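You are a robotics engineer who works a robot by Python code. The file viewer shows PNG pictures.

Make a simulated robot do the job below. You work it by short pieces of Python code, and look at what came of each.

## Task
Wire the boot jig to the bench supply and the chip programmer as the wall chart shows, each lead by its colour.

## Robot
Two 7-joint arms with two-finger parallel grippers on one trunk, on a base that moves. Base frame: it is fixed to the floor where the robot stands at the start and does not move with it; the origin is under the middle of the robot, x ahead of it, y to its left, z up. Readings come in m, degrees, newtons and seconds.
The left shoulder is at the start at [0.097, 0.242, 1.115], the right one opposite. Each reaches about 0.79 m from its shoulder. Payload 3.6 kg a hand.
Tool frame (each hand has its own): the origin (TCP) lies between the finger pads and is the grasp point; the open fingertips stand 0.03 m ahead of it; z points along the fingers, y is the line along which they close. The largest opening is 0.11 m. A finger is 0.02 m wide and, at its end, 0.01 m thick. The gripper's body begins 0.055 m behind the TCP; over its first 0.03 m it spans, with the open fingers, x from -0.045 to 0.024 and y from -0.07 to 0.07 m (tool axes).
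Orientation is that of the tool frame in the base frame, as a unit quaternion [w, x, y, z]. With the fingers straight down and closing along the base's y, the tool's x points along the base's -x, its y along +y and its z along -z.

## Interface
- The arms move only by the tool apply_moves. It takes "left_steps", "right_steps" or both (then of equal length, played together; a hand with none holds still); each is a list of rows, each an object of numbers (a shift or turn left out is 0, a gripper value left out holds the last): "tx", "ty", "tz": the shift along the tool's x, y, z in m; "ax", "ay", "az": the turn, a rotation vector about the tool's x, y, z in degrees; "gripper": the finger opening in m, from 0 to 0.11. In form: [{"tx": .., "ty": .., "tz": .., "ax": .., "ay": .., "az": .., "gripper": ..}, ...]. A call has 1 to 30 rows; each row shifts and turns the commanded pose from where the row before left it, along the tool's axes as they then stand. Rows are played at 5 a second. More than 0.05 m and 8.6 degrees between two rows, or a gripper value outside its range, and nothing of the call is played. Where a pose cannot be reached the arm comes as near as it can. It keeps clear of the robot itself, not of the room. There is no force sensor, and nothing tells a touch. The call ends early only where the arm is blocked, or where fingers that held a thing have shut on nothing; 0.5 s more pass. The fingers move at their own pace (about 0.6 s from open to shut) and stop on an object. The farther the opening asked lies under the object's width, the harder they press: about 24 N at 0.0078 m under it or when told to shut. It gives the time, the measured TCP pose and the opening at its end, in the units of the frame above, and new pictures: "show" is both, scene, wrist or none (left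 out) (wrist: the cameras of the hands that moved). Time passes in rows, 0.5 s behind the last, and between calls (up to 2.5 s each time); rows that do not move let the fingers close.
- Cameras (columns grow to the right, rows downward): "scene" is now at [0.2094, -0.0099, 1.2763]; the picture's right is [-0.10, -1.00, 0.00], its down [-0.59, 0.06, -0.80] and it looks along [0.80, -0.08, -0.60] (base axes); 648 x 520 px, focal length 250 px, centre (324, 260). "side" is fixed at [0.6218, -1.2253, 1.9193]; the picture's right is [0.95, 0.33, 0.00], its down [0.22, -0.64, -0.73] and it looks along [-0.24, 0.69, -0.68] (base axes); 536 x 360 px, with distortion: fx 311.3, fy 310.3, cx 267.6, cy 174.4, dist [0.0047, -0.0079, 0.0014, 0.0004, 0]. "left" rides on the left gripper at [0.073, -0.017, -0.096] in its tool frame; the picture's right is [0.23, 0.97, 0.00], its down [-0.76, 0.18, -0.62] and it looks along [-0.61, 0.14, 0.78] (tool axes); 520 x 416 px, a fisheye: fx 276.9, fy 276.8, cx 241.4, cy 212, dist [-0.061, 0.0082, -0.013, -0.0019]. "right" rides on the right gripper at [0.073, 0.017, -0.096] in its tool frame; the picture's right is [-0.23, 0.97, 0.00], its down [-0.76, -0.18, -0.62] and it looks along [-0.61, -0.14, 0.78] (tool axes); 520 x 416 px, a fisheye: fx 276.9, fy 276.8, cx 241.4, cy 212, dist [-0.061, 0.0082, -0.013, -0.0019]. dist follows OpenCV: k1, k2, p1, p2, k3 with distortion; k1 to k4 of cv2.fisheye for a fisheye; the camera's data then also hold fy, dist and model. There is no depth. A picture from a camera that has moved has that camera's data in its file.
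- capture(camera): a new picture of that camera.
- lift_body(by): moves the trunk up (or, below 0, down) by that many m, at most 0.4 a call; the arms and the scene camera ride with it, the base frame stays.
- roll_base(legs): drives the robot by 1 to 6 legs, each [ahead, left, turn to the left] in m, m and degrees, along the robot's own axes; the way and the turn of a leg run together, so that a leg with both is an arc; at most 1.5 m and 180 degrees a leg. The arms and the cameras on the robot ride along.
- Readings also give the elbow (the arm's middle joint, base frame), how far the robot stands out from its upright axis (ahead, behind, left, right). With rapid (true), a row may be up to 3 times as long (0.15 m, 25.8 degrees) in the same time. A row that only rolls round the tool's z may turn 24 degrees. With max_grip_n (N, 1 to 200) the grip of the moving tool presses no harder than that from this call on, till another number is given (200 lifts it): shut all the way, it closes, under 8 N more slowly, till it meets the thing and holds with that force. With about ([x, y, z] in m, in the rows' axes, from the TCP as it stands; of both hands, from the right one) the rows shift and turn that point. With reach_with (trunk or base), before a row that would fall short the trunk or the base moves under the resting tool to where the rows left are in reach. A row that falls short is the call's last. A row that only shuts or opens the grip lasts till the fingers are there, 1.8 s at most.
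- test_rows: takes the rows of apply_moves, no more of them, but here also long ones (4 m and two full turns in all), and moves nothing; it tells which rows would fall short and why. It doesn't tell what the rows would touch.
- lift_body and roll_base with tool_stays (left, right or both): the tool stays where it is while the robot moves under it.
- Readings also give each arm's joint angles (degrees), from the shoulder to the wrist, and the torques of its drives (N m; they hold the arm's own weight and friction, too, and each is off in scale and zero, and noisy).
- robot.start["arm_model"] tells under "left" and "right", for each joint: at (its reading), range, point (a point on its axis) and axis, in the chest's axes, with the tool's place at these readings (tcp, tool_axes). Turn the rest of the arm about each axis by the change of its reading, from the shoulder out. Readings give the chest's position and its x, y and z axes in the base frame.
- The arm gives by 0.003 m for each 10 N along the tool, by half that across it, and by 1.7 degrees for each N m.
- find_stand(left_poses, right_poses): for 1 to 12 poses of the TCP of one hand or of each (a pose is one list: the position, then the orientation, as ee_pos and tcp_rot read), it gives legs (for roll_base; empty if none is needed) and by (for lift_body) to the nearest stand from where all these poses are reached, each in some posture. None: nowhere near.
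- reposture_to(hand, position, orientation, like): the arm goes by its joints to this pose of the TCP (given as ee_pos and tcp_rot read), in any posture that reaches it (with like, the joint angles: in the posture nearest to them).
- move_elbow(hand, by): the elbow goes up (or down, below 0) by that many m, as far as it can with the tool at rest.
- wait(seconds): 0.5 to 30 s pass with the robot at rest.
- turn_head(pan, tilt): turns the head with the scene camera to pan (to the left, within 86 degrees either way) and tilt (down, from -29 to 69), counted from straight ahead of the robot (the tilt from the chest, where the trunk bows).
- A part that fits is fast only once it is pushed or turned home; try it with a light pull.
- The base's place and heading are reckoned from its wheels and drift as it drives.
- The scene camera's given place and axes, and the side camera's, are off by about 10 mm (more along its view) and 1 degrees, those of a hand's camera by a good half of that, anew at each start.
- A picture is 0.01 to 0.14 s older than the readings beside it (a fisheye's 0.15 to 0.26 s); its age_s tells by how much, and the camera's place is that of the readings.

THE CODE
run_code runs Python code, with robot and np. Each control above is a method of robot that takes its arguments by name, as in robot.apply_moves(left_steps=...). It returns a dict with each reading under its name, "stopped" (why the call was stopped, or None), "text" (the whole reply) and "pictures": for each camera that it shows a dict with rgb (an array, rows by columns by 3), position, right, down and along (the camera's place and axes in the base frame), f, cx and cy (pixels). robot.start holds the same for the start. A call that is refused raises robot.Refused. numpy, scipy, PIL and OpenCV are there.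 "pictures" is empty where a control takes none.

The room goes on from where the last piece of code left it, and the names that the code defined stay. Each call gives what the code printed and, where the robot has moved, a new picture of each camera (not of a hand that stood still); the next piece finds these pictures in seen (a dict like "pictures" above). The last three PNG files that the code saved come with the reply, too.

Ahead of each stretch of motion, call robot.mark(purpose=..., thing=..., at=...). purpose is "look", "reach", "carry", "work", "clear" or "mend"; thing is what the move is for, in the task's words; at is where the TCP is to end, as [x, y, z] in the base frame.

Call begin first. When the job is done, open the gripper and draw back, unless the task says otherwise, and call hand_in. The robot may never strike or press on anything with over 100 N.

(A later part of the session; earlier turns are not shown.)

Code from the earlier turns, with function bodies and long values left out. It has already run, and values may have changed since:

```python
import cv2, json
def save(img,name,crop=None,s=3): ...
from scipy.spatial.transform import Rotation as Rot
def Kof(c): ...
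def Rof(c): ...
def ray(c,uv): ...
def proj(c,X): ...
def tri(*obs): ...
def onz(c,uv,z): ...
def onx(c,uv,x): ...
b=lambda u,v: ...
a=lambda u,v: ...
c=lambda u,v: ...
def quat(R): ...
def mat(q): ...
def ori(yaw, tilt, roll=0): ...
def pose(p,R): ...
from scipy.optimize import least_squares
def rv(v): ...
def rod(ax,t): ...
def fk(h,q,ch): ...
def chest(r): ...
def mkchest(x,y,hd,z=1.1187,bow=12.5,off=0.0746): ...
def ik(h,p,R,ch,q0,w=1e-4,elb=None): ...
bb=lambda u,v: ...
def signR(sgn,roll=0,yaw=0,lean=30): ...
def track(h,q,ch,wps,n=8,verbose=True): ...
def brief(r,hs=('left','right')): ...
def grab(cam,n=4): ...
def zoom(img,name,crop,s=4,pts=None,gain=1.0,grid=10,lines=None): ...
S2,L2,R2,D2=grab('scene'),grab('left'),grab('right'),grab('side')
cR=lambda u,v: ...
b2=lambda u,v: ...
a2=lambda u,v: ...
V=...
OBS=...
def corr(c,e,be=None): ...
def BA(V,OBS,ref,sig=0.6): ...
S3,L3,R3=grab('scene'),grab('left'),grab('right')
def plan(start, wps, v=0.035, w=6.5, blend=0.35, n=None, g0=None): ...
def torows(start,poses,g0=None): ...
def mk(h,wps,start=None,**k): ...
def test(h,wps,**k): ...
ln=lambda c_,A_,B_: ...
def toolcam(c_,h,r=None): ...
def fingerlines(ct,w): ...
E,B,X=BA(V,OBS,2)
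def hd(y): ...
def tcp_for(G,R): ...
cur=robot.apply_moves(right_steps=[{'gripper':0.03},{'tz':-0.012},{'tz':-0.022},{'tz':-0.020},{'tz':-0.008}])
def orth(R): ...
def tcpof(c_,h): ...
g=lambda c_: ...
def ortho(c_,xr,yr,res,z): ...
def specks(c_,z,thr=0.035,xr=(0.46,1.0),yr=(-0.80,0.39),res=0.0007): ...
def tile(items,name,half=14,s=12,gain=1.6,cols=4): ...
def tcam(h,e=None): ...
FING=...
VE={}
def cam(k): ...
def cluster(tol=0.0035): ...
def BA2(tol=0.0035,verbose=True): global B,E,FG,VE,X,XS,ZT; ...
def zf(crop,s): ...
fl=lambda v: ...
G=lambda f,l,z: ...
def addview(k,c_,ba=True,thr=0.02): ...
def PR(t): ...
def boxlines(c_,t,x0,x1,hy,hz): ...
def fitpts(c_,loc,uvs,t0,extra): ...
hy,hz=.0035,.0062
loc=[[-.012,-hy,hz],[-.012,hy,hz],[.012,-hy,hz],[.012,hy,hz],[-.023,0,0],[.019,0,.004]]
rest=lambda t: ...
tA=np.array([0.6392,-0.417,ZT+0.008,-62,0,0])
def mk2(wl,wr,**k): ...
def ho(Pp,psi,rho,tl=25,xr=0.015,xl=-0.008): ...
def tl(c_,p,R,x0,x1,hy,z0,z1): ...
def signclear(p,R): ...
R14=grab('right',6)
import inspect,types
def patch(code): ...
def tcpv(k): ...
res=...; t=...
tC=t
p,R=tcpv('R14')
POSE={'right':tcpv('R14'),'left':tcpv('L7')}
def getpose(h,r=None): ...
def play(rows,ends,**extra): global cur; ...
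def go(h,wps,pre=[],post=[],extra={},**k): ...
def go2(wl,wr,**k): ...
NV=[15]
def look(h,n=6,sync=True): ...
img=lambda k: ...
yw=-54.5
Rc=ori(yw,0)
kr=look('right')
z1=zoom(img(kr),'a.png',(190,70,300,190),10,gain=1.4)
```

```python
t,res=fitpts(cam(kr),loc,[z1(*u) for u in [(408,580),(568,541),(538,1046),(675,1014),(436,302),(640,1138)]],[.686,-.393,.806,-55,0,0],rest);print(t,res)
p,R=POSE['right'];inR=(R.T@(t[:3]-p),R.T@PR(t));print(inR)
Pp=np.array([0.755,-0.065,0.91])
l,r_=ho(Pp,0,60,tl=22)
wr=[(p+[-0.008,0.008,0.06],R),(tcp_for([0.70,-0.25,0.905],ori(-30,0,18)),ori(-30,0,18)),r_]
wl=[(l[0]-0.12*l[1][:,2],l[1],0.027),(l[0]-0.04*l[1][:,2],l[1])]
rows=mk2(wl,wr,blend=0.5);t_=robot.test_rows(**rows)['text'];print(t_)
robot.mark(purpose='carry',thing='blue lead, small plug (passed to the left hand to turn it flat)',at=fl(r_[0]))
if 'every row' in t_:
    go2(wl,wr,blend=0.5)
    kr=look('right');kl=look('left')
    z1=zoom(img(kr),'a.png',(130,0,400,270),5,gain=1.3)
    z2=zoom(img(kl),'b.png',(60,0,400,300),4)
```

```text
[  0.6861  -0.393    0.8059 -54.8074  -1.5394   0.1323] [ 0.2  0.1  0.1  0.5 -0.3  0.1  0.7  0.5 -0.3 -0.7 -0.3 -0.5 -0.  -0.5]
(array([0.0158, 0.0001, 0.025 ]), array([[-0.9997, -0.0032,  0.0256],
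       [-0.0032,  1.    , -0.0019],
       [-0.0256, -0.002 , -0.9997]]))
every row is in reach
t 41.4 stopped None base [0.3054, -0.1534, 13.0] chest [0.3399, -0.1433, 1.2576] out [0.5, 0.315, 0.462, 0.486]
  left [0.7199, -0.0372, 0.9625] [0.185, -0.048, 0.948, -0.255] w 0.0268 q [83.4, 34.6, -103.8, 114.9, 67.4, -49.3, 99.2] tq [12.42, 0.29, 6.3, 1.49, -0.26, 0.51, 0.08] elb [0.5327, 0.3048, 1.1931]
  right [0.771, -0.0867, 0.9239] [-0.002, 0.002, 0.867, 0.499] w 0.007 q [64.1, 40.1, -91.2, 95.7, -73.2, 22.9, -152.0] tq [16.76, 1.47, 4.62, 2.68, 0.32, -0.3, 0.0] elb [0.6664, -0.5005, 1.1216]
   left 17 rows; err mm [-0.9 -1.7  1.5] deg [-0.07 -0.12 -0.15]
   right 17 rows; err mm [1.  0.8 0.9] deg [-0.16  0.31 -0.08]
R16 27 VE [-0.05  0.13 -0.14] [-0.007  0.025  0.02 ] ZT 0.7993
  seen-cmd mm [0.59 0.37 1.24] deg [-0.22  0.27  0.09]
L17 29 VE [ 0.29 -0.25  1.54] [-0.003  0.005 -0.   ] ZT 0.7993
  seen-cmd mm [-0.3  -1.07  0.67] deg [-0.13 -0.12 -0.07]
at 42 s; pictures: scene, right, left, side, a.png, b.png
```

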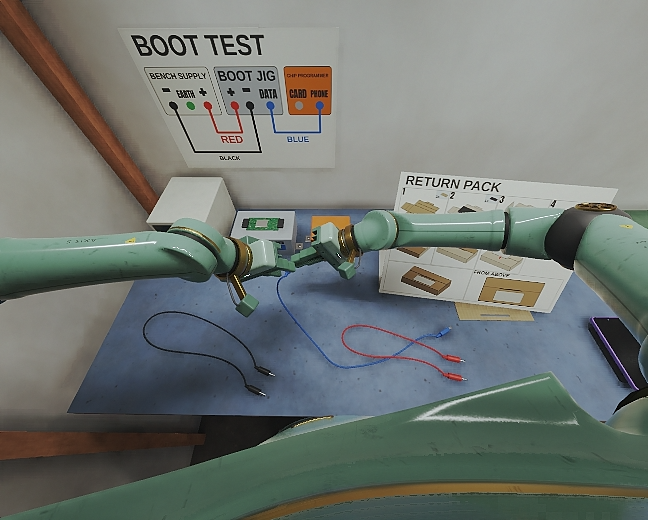

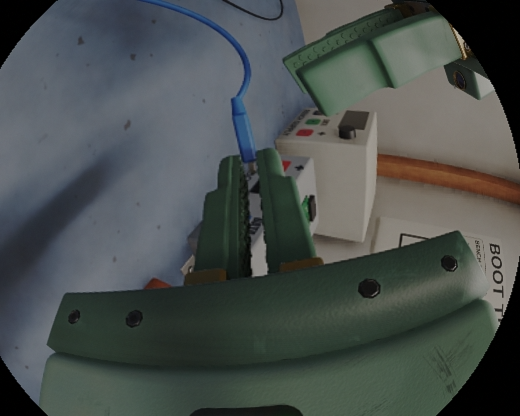

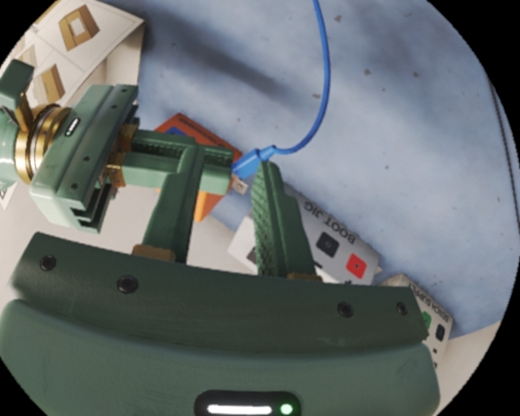

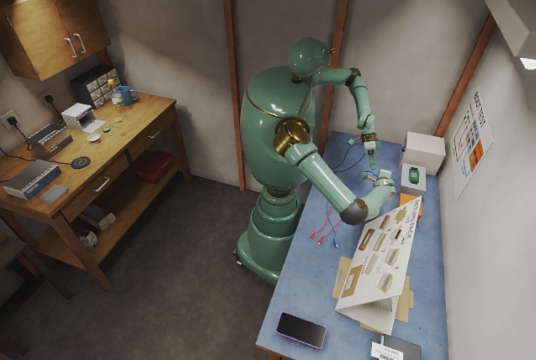

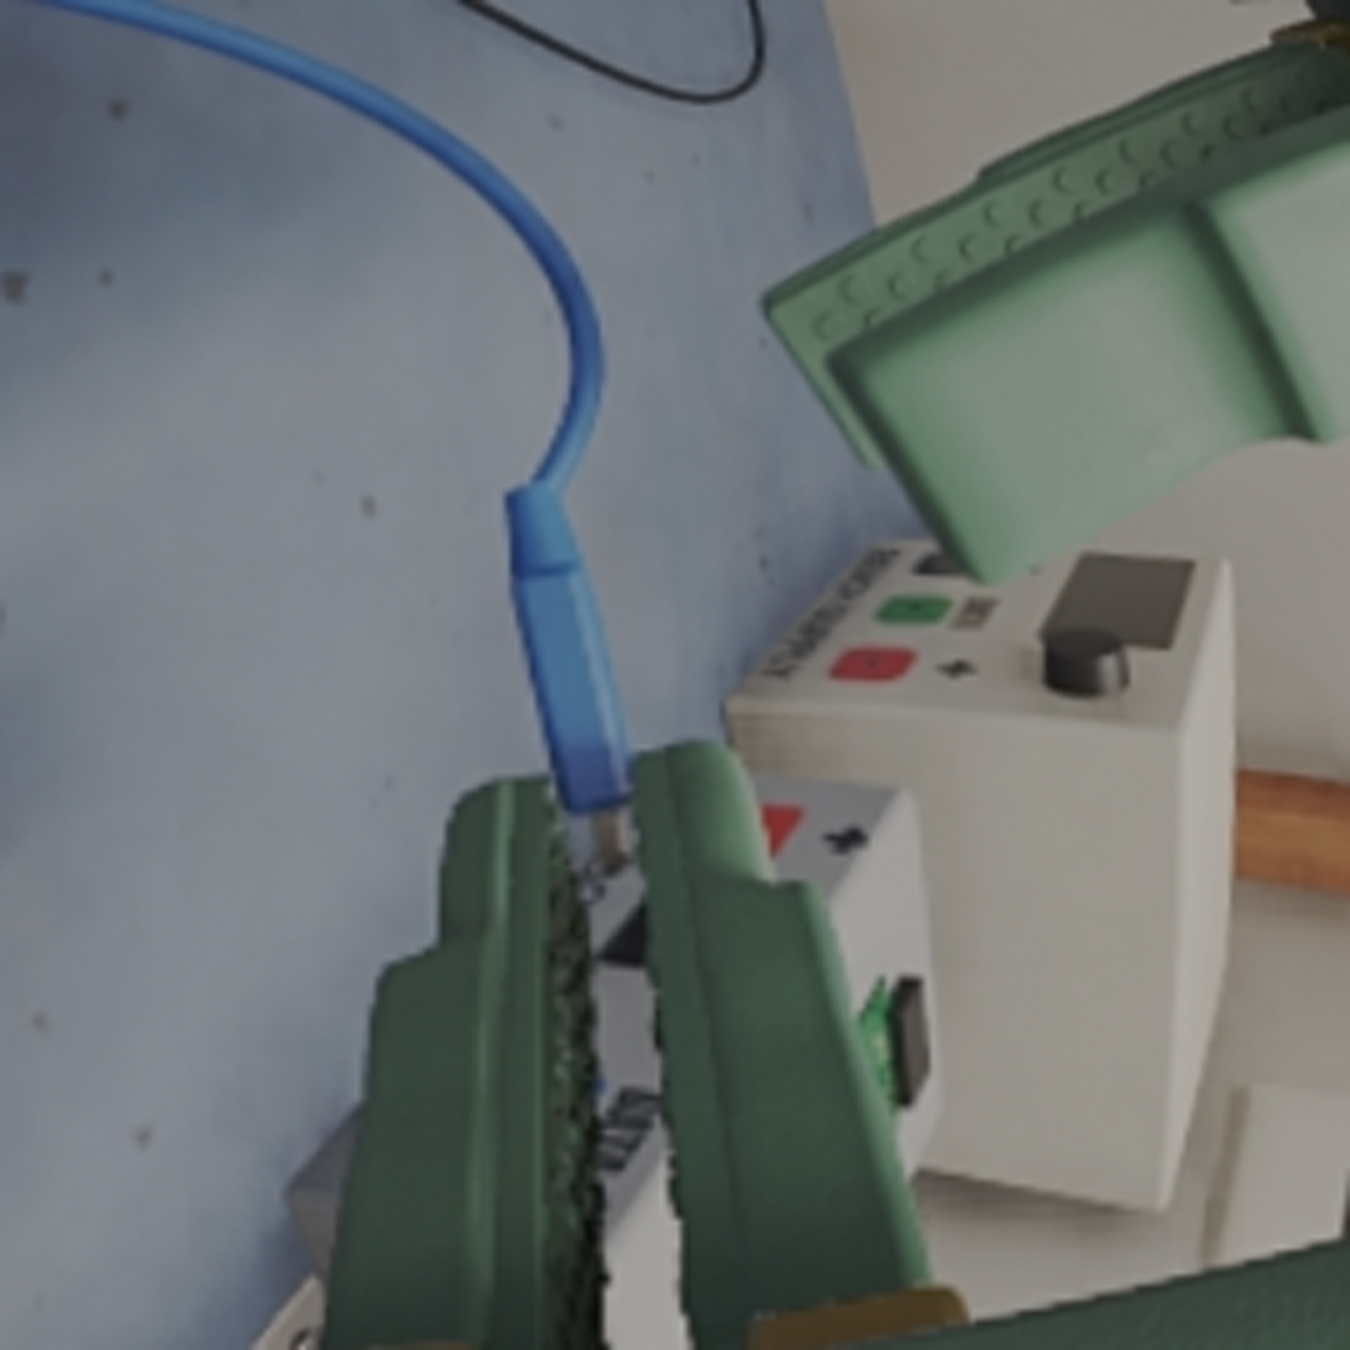

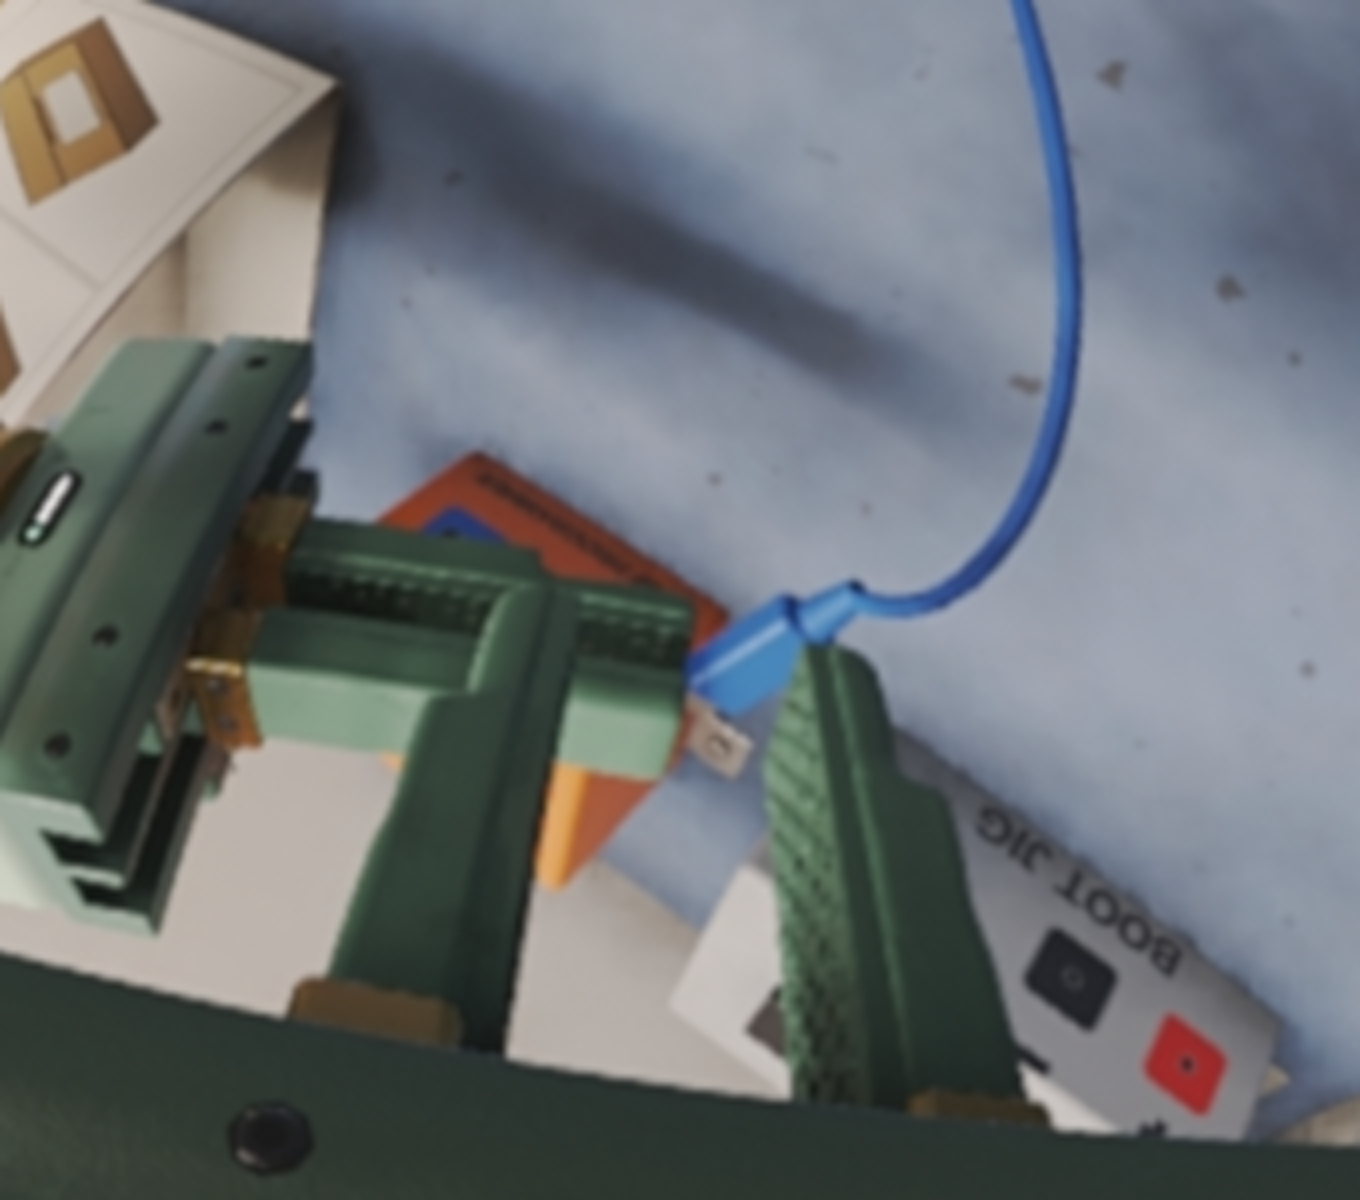

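```python
def fit2(obs,t0,extra=lambda t:[]):
    def f(t):
        return np.concatenate([(np.atleast_2d(proj(c_,np.array(lc)@PR(t).T+t[:3]))-np.array(uvs)).ravel() for c_,lc,uvs in obs]+[extra(t)])
    s=least_squares(f,t0,x_scale=[.001]*3+[1]*3);return s.x,np.round(s.fun,1)
pr,Rr=POSE['right']
obs=[(cam(kr),loc,[z1(*u) for u in [(515,578),(578,570),(563,815),(626,803),(533,490),(612,868)]]),
     (cam(kl),[[-.012,hy,hz],[-.012,-hy,hz],[.012,hy,-hz],[-.023,0,0]],[z2(*u) for u in [(786,621),(785,594),(735,719),(861,594)]])]
t,res=fit2(obs,[*Pp,-30,20,60],lambda t:list(100*np.cross(PR(t)[:,1],Rr[:,1])));print(t,res)
print('in right',Rr.T@(t[:3]-pr),Rr.T@PR(t))
pls=lambda k,t:boxlines(cam(k),t,-.012,.012,hy,hz)+boxlines(cam(k),t,.012,.0188,.00125,.0042)
def fing(k,p,R,w):
    ls=[]
    for s in(1,-1):
        P_=np.array([[.01,s*w/2,-.02],[.01,s*w/2,.03],[-.01,s*w/2,.03],[-.01,s*w/2,-.02]])@R.T+p
        ls+= [ln(cam(k),P_[i],P_[i+1]) for i in range(3)]
    return ls
z1=zoom(img(kr),'a.png',(210,30,370,200),7,gain=1.3,lines=pls(kr,t)+fing(kr,*POSE['left'],.0268+.0018))
z2=zoom(img(kl),'b.png',(160,120,310,230),9,lines=pls(kl,t)+fing(kl,*POSE['right'],.007+.0018)+fing(kl,*POSE['left'],.0268+.0018))
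tC=t
```

```text
[  0.7579  -0.0518   0.9032 -26.0081 -14.2299  63.0168] [-0.6  1.1  0.2 -0.3 -0.6 -1.   0.4 -1.4 -0.3  0.3 -0.5  0.4 -1.   1.1 -0.3 -0.2  0.5  0.1 -0.4  0.9  0.1  0.1 -0.1]
in right [ 0.0126 -0.0005  0.0412] [[-0.8693  0.0012  0.4942]
 [ 0.0013  1.     -0.0002]
 [-0.4942  0.0005 -0.8693]]
at 42 s; pictures: a.png, b.png
```

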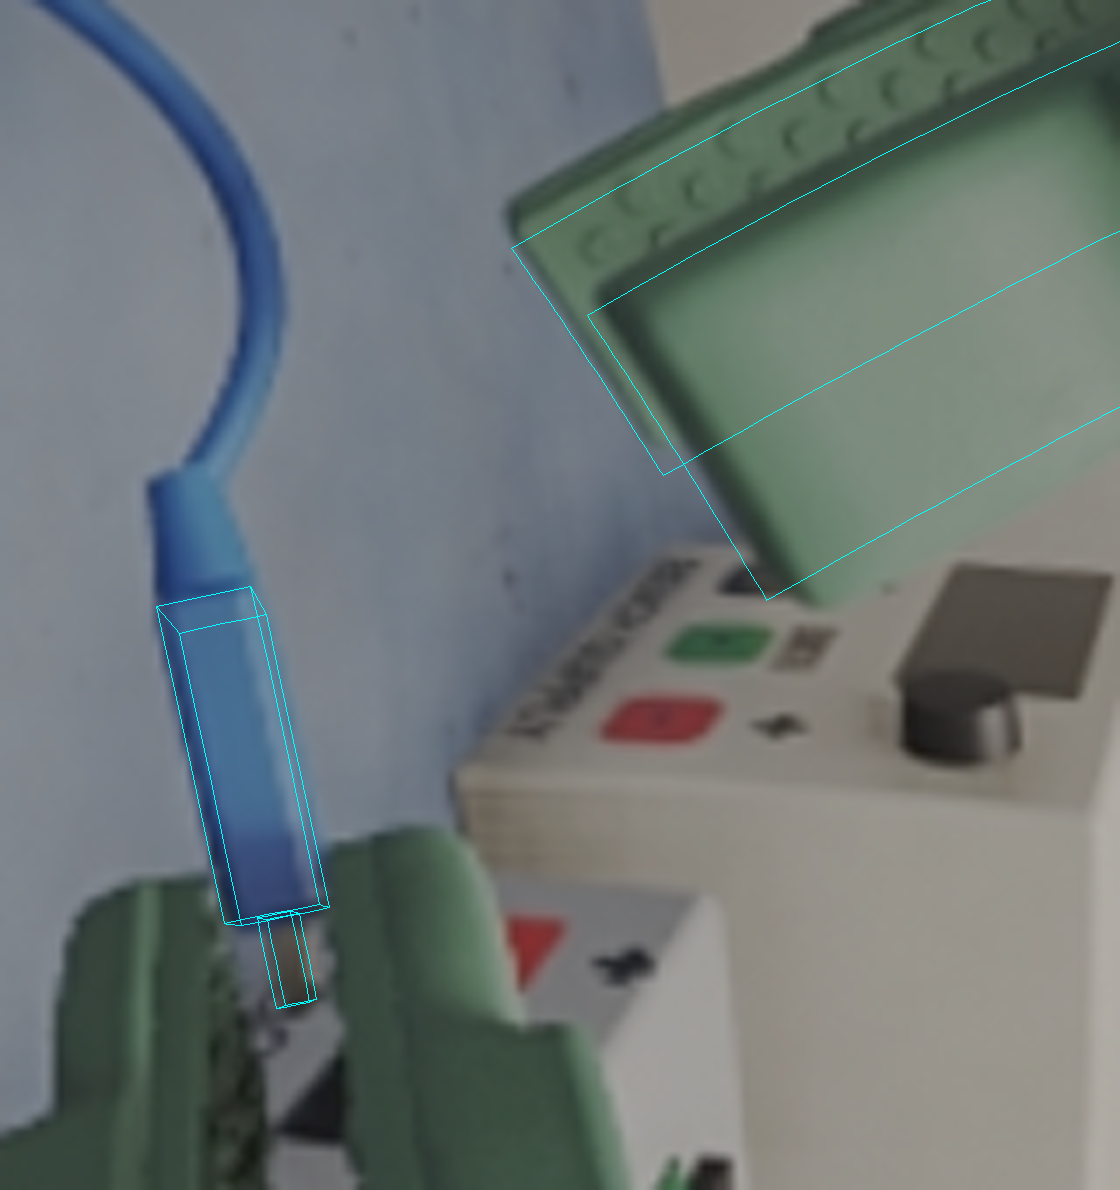

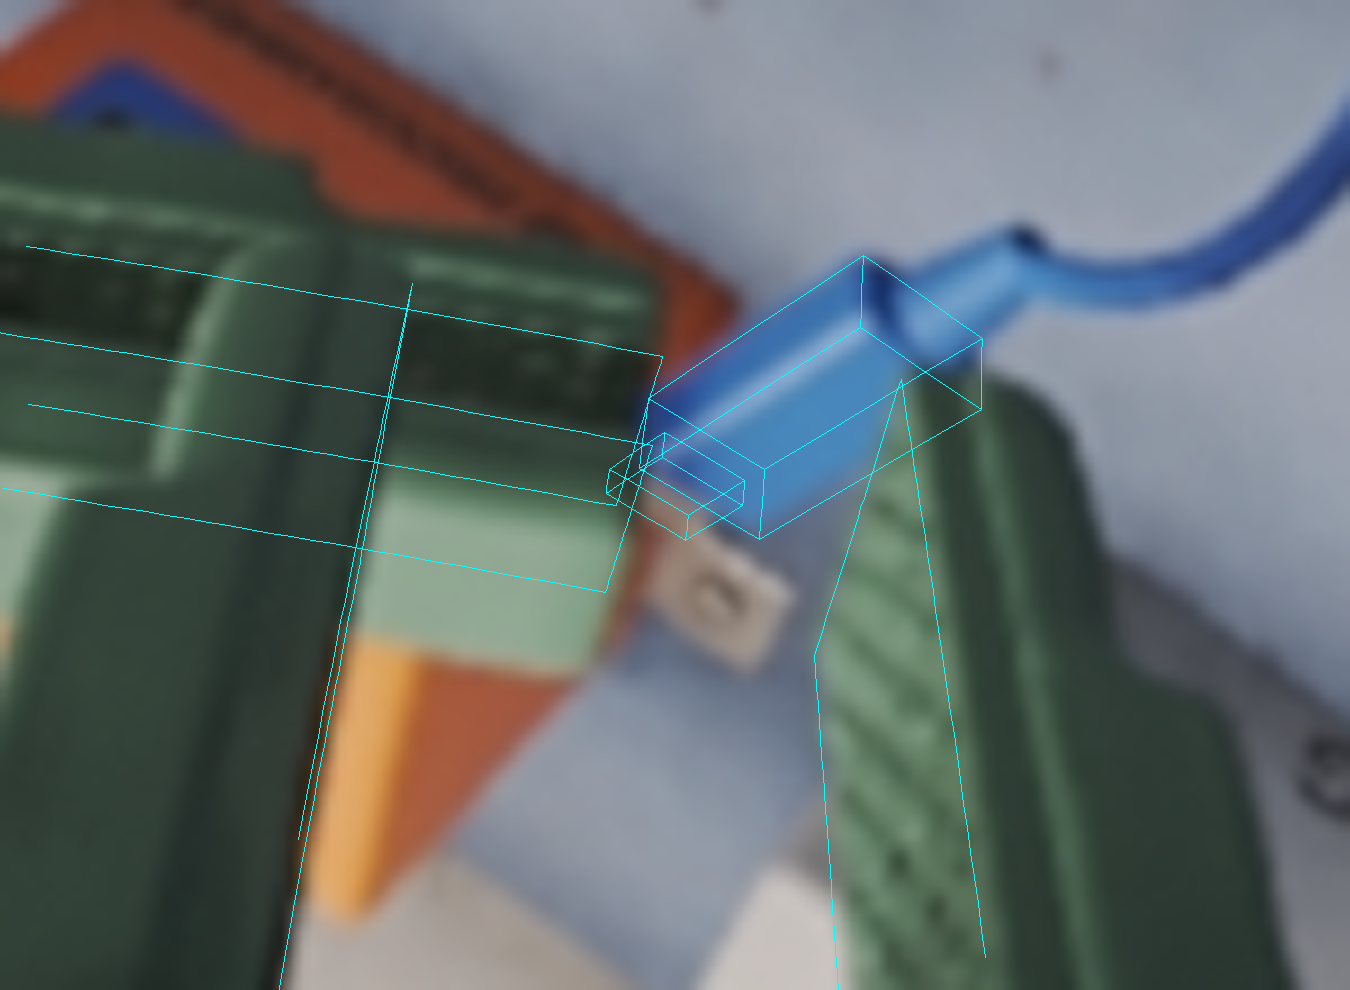

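```python
Lx=grab('left',3);Rx=grab('right',3)
print(cv2.phaseCorrelate(g(img(kl))[140:185,232:285],g(Lx)[140:185,232:285]),cv2.phaseCorrelate(g(img(kr))[90:150,215:270],g(Rx)[90:150,215:270]))
BA2(0.0025)
ctl=tcam('left');items=[]
for sg,xx in((1,.01),(-1,.01),(1,-.01)):
    for c_,w in ((L2,.11),(L3,.11),(img(kl),.0268)): items.append((c_,proj(ctl,[xx*.96,sg*(w/2+.0009),0.0293])))
tf=tile(items,'c.png',cols=3,gain=1.3)
fix=[n for n in X if n[0] not in 'sacbr' or n[:3] in('sup','car')]
z1=zoom(img(kr),'a.png',(260,95,390,250),9,gain=1.3,pts=[proj(cam(kr),X[n]) for n in fix])
z2=zoom(img(kl),'b.png',(150,0,470,340),4,pts=[proj(cam(kl),X[n]) for n in fix]+list(proj(cam(kl),XS)))
```

```text
((-0.043017519275064586, 0.5410717807866376), 0.9970598209051438) ((-0.021589553355489954, -0.026322506751249364), 0.9920314325226678)
rms 0.3719337695765391 ZT 0.799271210573454 0.0005608064109624844 FG [0.0097 0.0009 0.0294] {'S0': (61, 0.4), 'R0': (21, 0.51), 'L0': (18, 0.36), 'D': (24, 0.49), 'S2': (75, 0.4), 'R2': (33, 0.42), 'L2': (25, 0.33), 'S3': (68, 0.3), 'L3': (24, 0.43), 'R3': (42, 0.38), 'S7': (81, 0.24), 'L7': (37, 0.27), 'R4': (21, 0.4), 'R5': (4, 0.35), 'R7': (14, 0.31), 'R9': (18, 0.4), 'R10': (15, 0.24), 'R11': (8, 0.52), 'R12': (11, 0.67), 'R13': (10, 0.63), 'S13': (52, 0.21), 'R14': (12, 0.55), 'R15': (11, 0.49), 'R16': (18, 0.25), 'L17': (26, 0.28)}
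scene [-2.6087  0.6709 -2.8858] [ 0.0157 -0.5278 -0.2053] sd [0.8328 0.9143 0.7717] [0.0691 0.0721 0.053 ]
side [ 2.3016 -2.8209  9.4973] [-0.6233 -0.2965 -0.0776] sd [4.7912 4.8767 4.4929] [0.1943 0.1999 0.1865]
left [ 4.2273  0.6781 -0.6111] [-0.2235  0.9344  0.3054] sd [0.8089 0.8756 0.734 ] [0.0798 0.0813 0.0602]
right [-5.3335  2.1666  5.3676] [-0.1587  0.1237  0.2689] sd [0.168  0.3694 0.4287] [0.0434 0.0573 0.0512]
at 42 s; pictures: c.png, a.png, b.png
```

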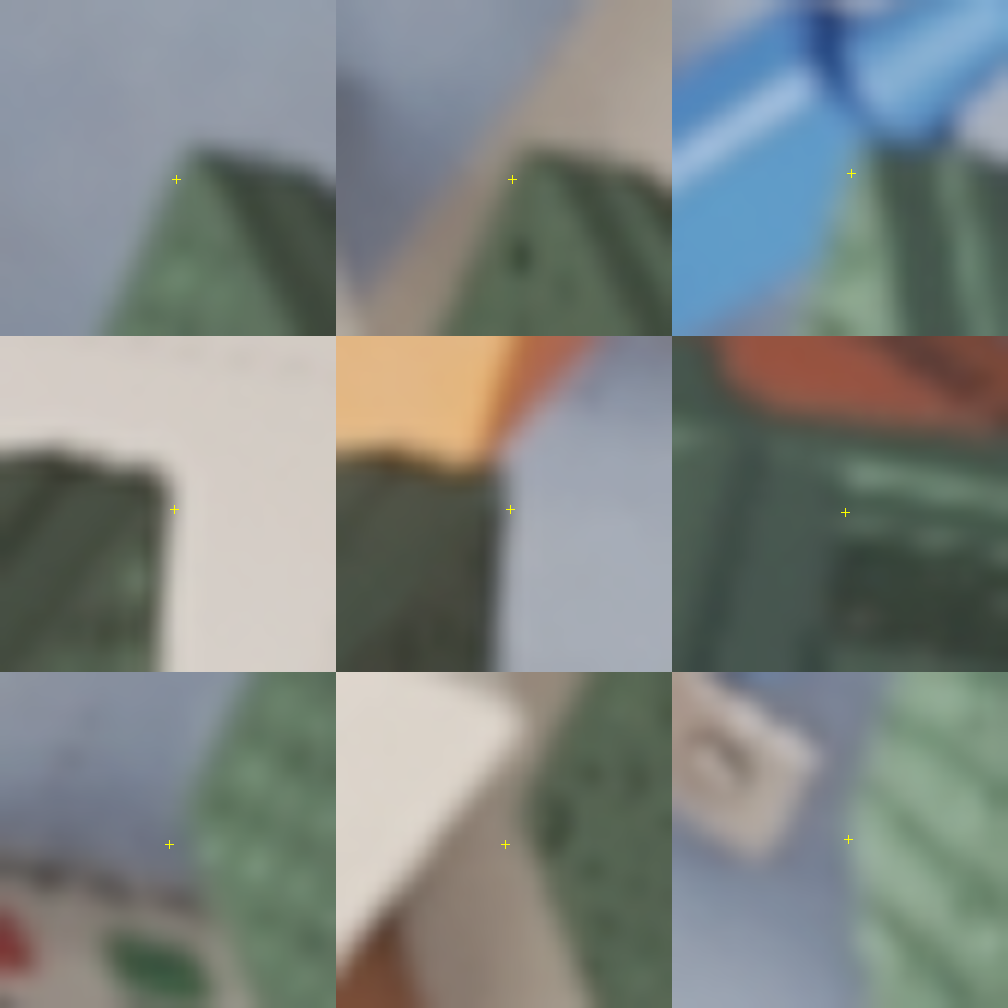

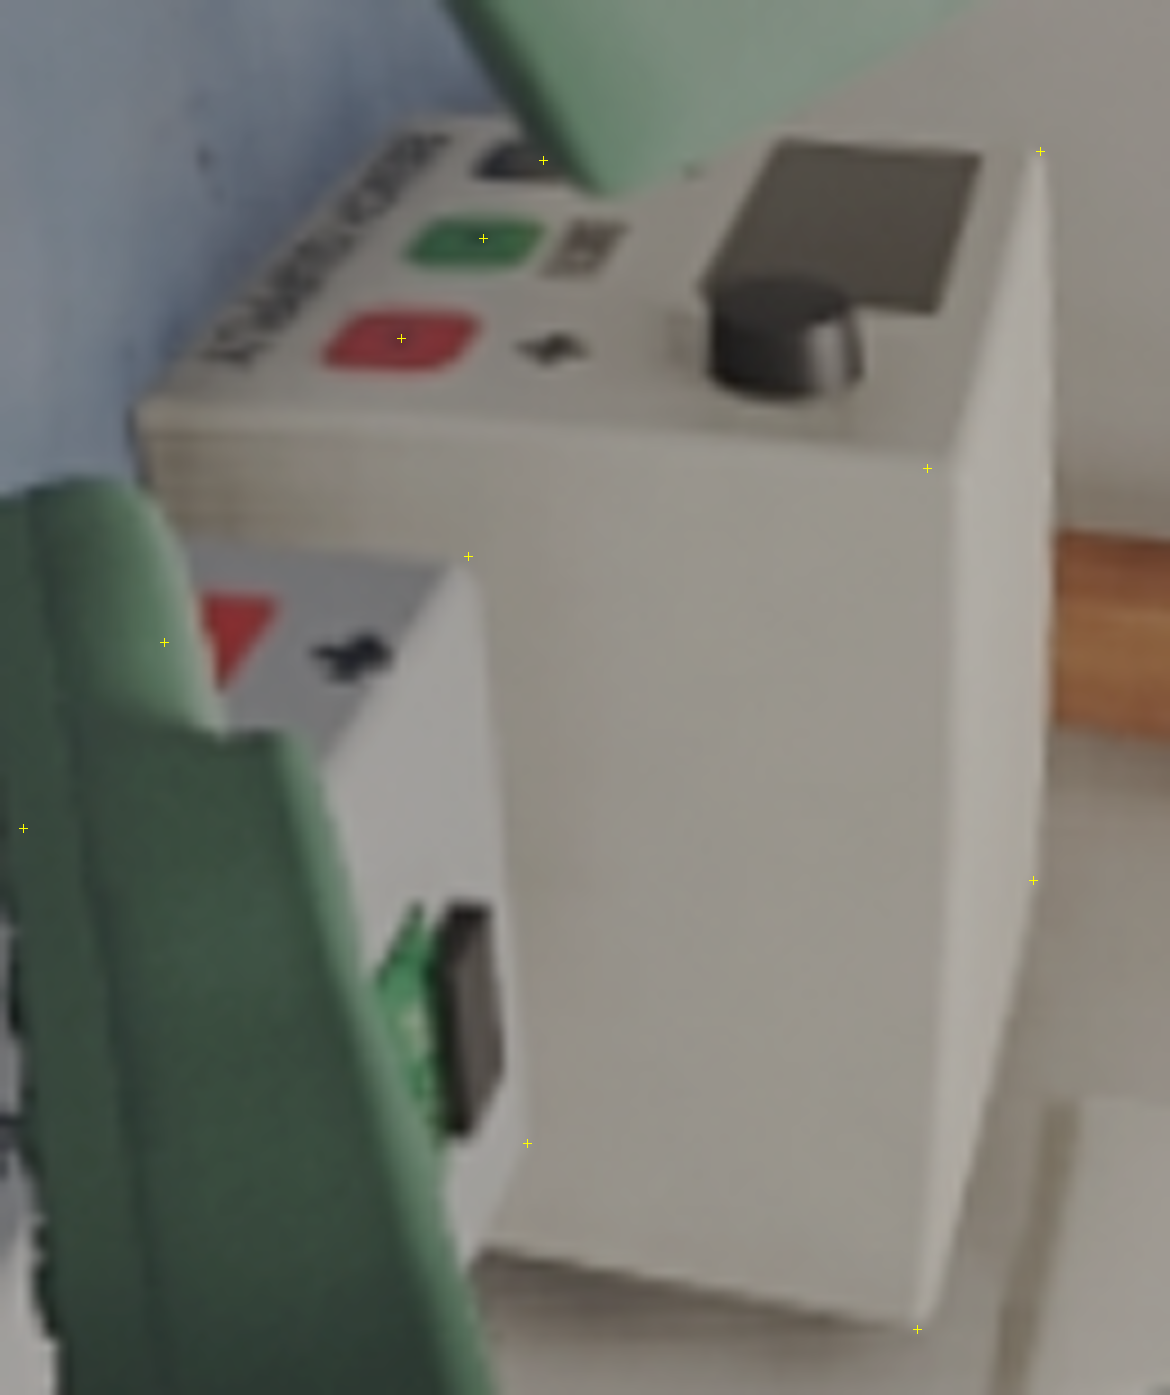

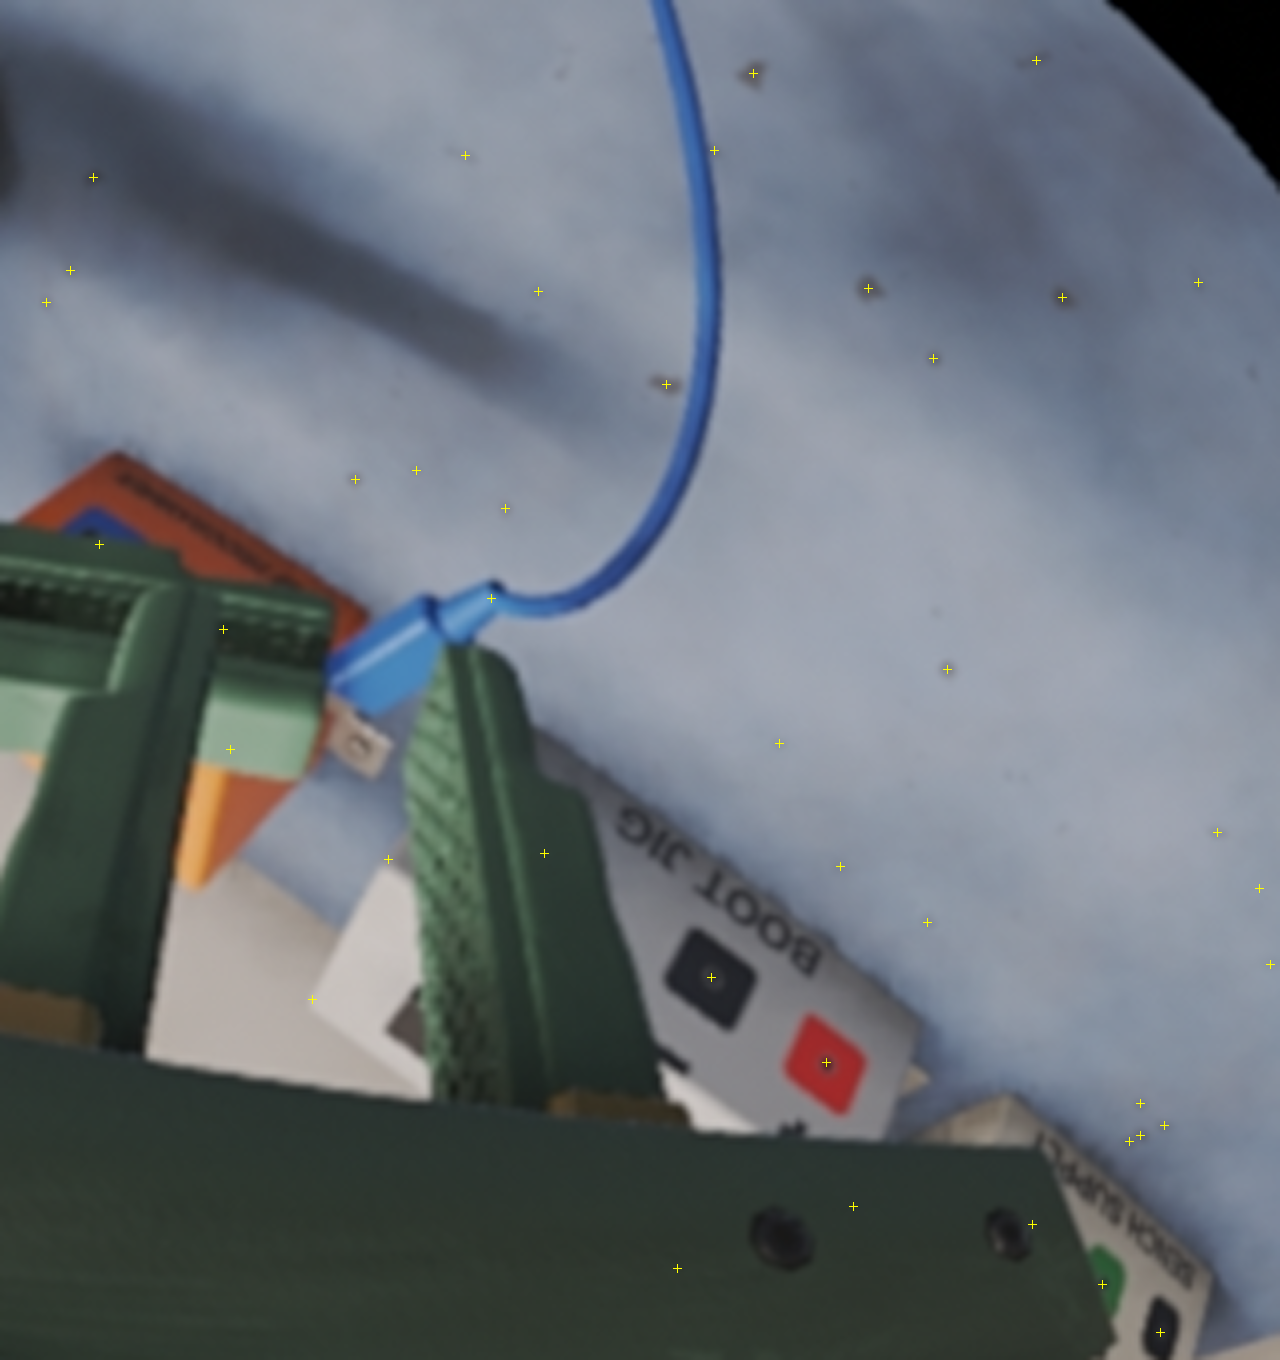

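```python
FING['left']=[(1,1,.11,tf(188,144)),(1,1,.11,tf(522,146)),(1,1,.0268,tf(858,143)),(-1,1,.11,tf(168,474)),(-1,1,.11,tf(504,474)),(1,-1,.11,tf(187,806)),(1,-1,.11,tf(523,806)),(1,-1,.0268,tf(853,808))]
OBS['jigM'][kl]=z2(711,978);OBS['jigP'][kl]=z2(826,1064);OBS['supM'][kl]=z2(1161,1332);OBS['supP'][kr]=z1(402,340);OBS['green'][kr]=z1(475,242)
OBS['xtail']={kr:zf((130,0),5)(533,490),kl:zf((60,0),4)(861,594)};OBS['xfl']={kr:zf((210,30),7)(508,222),kl:tf(858,143)}
BA2(0.0025)
POSE['right']=tcpv(kr);POSE['left']=tcpv(kl);pr,Rr=POSE['right'];print(POSE)
obs=[(cam(kr),)+obs[0][1:],(cam(kl),)+obs[1][1:]]
t,res=fit2(obs,tC,lambda t:list(100*np.cross(PR(t)[:,1],Rr[:,1])));print(t,res);tC=t
print('in right',Rr.T@(t[:3]-pr))
Fp=PR(t)@Rot.from_euler('x',-90,degrees=True).as_matrix()
Rl=Fp@ori(0,22);pgl=tcp_for(t[:3]+Fp@[-0.004,0,-0.008],Rl);print(pgl,Rl)
z1=zoom(img(kr),'a.png',(210,30,370,200),7,gain=1.3,lines=pls(kr,t)+fing(kr,*POSE['left'],.0268+.0018)+fing(kr,pgl,Rl,.0268))
z2=zoom(img(kl),'b.png',(160,120,310,230),9,lines=pls(kl,t)+fing(kl,*POSE['right'],.007+.0018)+fing(kl,pgl,Rl,.0268))
def cloud(p,R,w):
    bx=lambda x0,x1,y0,y1,z0,z1,s:np.array(np.meshgrid(*[np.linspace(a_,b_,max(2,int(abs(b_-a_)/s)+1)) for a_,b_ in((x0,x1),(y0,y1),(z0,z1))])).reshape(3,-1).T
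    F=np.vstack([bx(-.01,.01,s*w/2,s*(w/2+.011),0,.03,.002) for s in(1,-1)]+[bx(-.011,.011,s*w/2,s*(w/2+.017),-.055,0.002,.004) for s in(1,-1)])
    Bd=np.vstack([bx(-.025,.025,-.058,.058,-.11,-.055,.008),bx(-.045,-.025,-.03,.03,-.11,-.058,.008),bx(.055,.11,-.04,.04,-.135,-.08,.01),bx(-.04,.04,-.04,.04,-.22,-.11,.01)])
    return F@R.T+p,Bd@R.T+p
from scipy.spatial import cKDTree
def gap(A,Bb): return [round(float(cKDTree(a_).query(b_)[0].min()),4) for a_ in A for b_ in Bb]
wl=[(pgl-0.022*Rl[:,2],Rl),(pgl,Rl)]
for pp,RR,_ in plan(POSE['left'],wl,v=0.015,w=8): print(gap(cloud(pp,RR,.0268),cloud(pr,Rr,.007)),np.round(RR.T@(t[:3]-pp),4))
print(gap(cloud(pgl,Rl,.012),cloud(pr,Rr,.007)),gap(cloud(pgl,Rl,.012),cloud(pr,Rr,.025)))
test('left',wl,v=0.015,w=8)
```

```text
rms 0.37928828668310327 ZT 0.7994541117829673 0.0005158896810746337 FG [0.0095 0.001  0.0293] {'S0': (61, 0.41), 'R0': (21, 0.5), 'L0': (18, 0.35), 'D': (24, 0.49), 'S2': (75, 0.4), 'R2': (33, 0.4), 'L2': (25, 0.34), 'S3': (68, 0.31), 'L3': (24, 0.47), 'R3': (42, 0.38), 'S7': (81, 0.24), 'L7': (37, 0.27), 'R4': (21, 0.41), 'R5': (4, 0.31), 'R7': (14, 0.33), 'R9': (18, 0.38), 'R10': (15, 0.24), 'R11': (8, 0.54), 'R12': (11, 0.64), 'R13': (10, 0.6), 'S13': (52, 0.21), 'R14': (12, 0.54), 'R15': (11, 0.49), 'R16': (22, 0.29), 'L17': (31, 0.24)}
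scene [-3.2587 -0.1067 -2.6375] [-0.0043 -0.4533 -0.1437] sd [0.7588 0.8654 0.6914] [0.0681 0.0632 0.0465]
side [ 1.9587 -3.1018  9.4205] [-0.6097 -0.2598  0.0011] sd [4.7851 4.8755 4.4677] [0.1942 0.1993 0.1843]
left [4.1655 2.3843 0.4772] [-0.1336  0.8745  0.3744] sd [0.2297 0.3629 0.4694] [0.0638 0.0713 0.049 ]
right [-5.1955  2.3575  5.2355] [-0.1643  0.0702  0.3398] sd [0.1529 0.3368 0.4191] [0.0426 0.0505 0.0439]
{'right': (array([ 0.7709, -0.0872,  0.9243]), array([[-1.    ,  0.0035, -0.0034],
       [-0.0012,  0.5034,  0.8641],
       [ 0.0047,  0.8641, -0.5034]])), 'left': (array([ 0.7197, -0.0372,  0.9613]), array([[-0.9267,  0.0018,  0.3757],
       [-0.1872,  0.8647, -0.466 ],
       [-0.3257, -0.5022, -0.8011]]))}
[  0.7586  -0.0518   0.9033 -26.0823 -14.2231  63.03  ] [-0.6  1.1  0.2 -0.3 -0.6 -1.1  0.4 -1.5 -0.3  0.4 -0.4  0.4 -1.   1.  -0.3 -0.2  0.5  0.2 -0.4  0.8  0.   0.1 -0. ]
in right [ 0.0121 -0.0004  0.0411]
[ 0.7454 -0.0353  0.9167] [[-0.8083  0.4919  0.3236]
 [ 0.2065  0.7515 -0.6266]
 [-0.5514 -0.4396 -0.709 ]]
[0.0223, 0.0533, 0.1026, 0.0675] [-0.0131  0.0158  0.0659]
[0.0205, 0.0568, 0.0999, 0.0676] [-0.0107  0.014   0.062 ]
[0.019, 0.0624, 0.0962, 0.0691] [-0.008   0.0105  0.0565]
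[0.0152, 0.0685, 0.093, 0.072] [-0.0066  0.0062  0.0516]
[0.012, 0.0745, 0.0899, 0.0758] [-0.0065  0.0016  0.0469]
[0.0084, 0.0747, 0.0806, 0.0711] [-0.0067 -0.      0.0369]
[0.0063, 0.073, 0.0721, 0.0652] [-0.0067 -0.      0.0284]
[0.0044, 0.0722, 0.0679, 0.0625] [-0.0067 -0.      0.0241]
[0.0024, 0.0784, 0.0679, 0.0625] [0.0081, 0.0784, 0.0598, 0.0625]
8 rows
every row is in reach
at 42 s; pictures: scene, side, a.png, b.png
```

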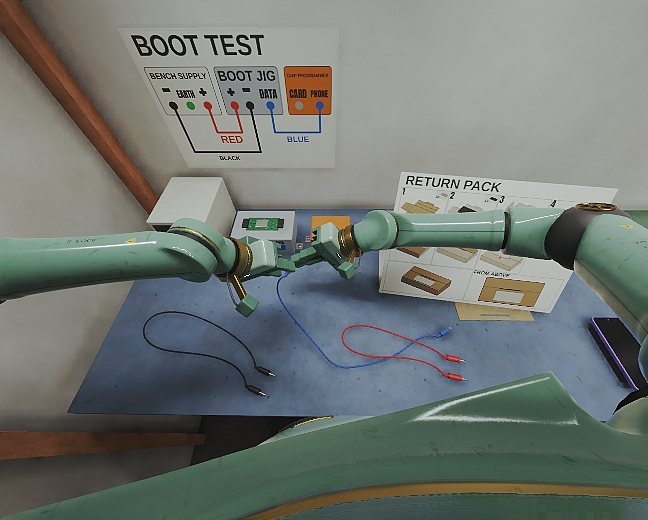

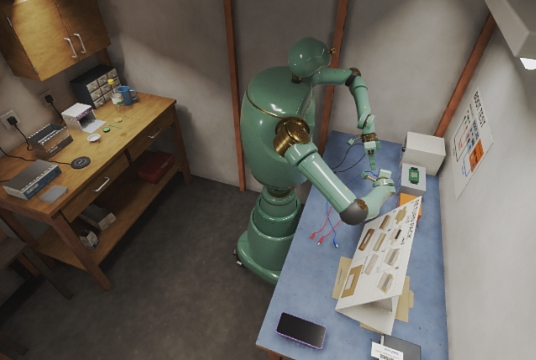

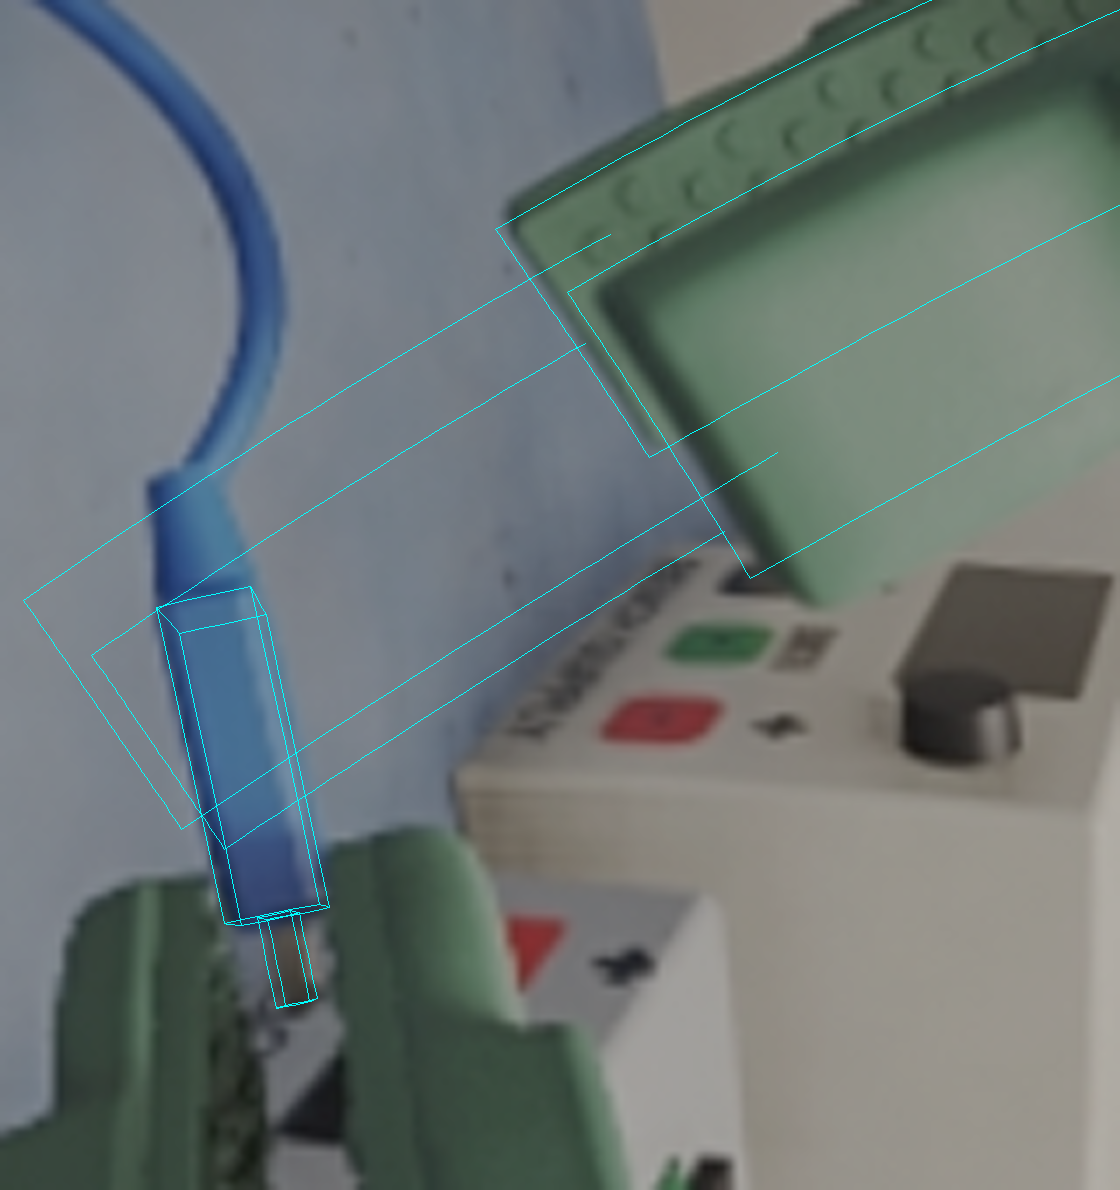

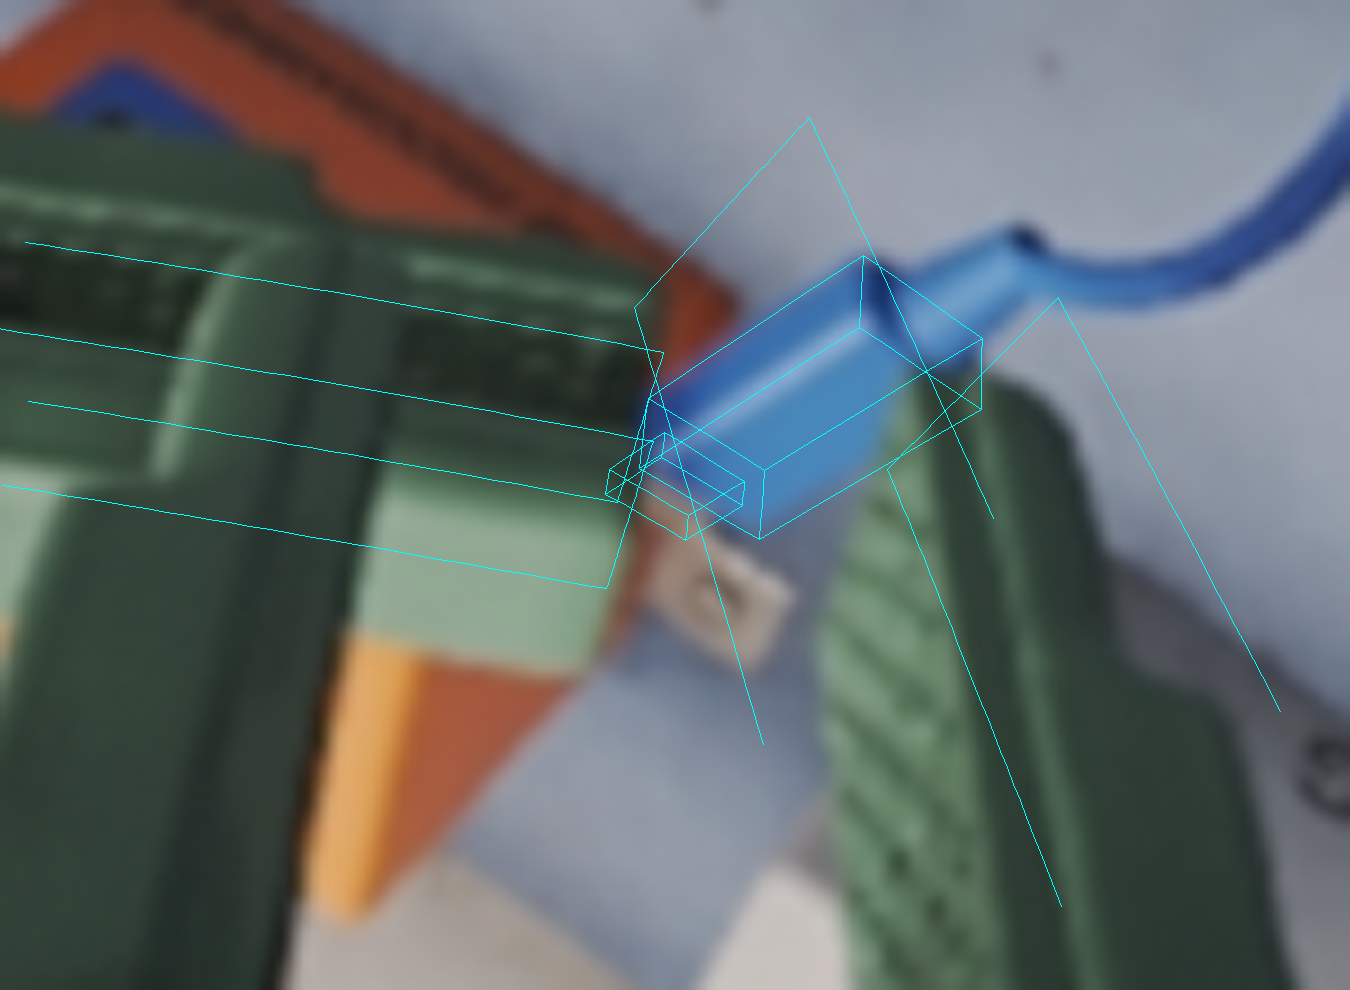

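```python
Rl=Fp@ori(0,15);pgl=t[:3]+Fp@[-0.0084,0,0]-Rl@[0,0,0.014]
wl=[(pgl-0.028*Rl[:,2],Rl),(pgl,Rl)]
print(gap(cloud(pgl,Rl,.012),cloud(pr,Rr,.007)),gap(cloud(pgl,Rl,.0268),cloud(pr,Rr,.007)))
robot.mark(purpose='reach',thing='blue lead, small plug (from the right hand)',at=fl(pgl))
go('left',wl,v=0.017,w=8)
kr=look('right');kl=look('left')
z1=zoom(img(kr),'a.png',(190,40,350,200),7,gain=1.3,lines=pls(kr,t))
z2=zoom(img(kl),'b.png',(150,110,300,260),8,lines=pls(kl,t))
```

```text
[0.0022, 0.0766, 0.0569, 0.0522] [0.0042, 0.0703, 0.0569, 0.0522]
t 43.9 stopped None base [0.3054, -0.1534, 13.0] chest [0.3398, -0.1441, 1.2577] out [0.504, 0.315, 0.442, 0.486]
  left [0.7481, -0.04, 0.9132] [0.187, 0.212, 0.917, -0.282] w 0.0268 q [82.4, 29.3, -109.6, 95.8, 97.8, -32.1, 30.5] tq [13.43, 0.1, 6.42, 1.27, 0.16, 0.48, 0.08] elb [0.548, 0.2832, 1.1826]
   left 8 rows; err mm [-0.1 -0.1  1.2] deg [ 0.06 -0.12 -0.1 ]
R18 26 VE [-0.02  0.32  0.3 ] [-0.026  0.004  0.015] ZT 0.7995
  seen-cmd mm [ 0.12  0.14 -0.26] deg [-0.03 -0.01  0.01]
L19 16 VE [-0.82 -0.74 -0.62] [-0.02   0.01  -0.053] ZT 0.7994
  seen-cmd mm [ 0.22  0.14 -0.68] deg [-0.03 -0.08 -0.19]
at 44 s; pictures: scene, left, side, a.png, b.png
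```

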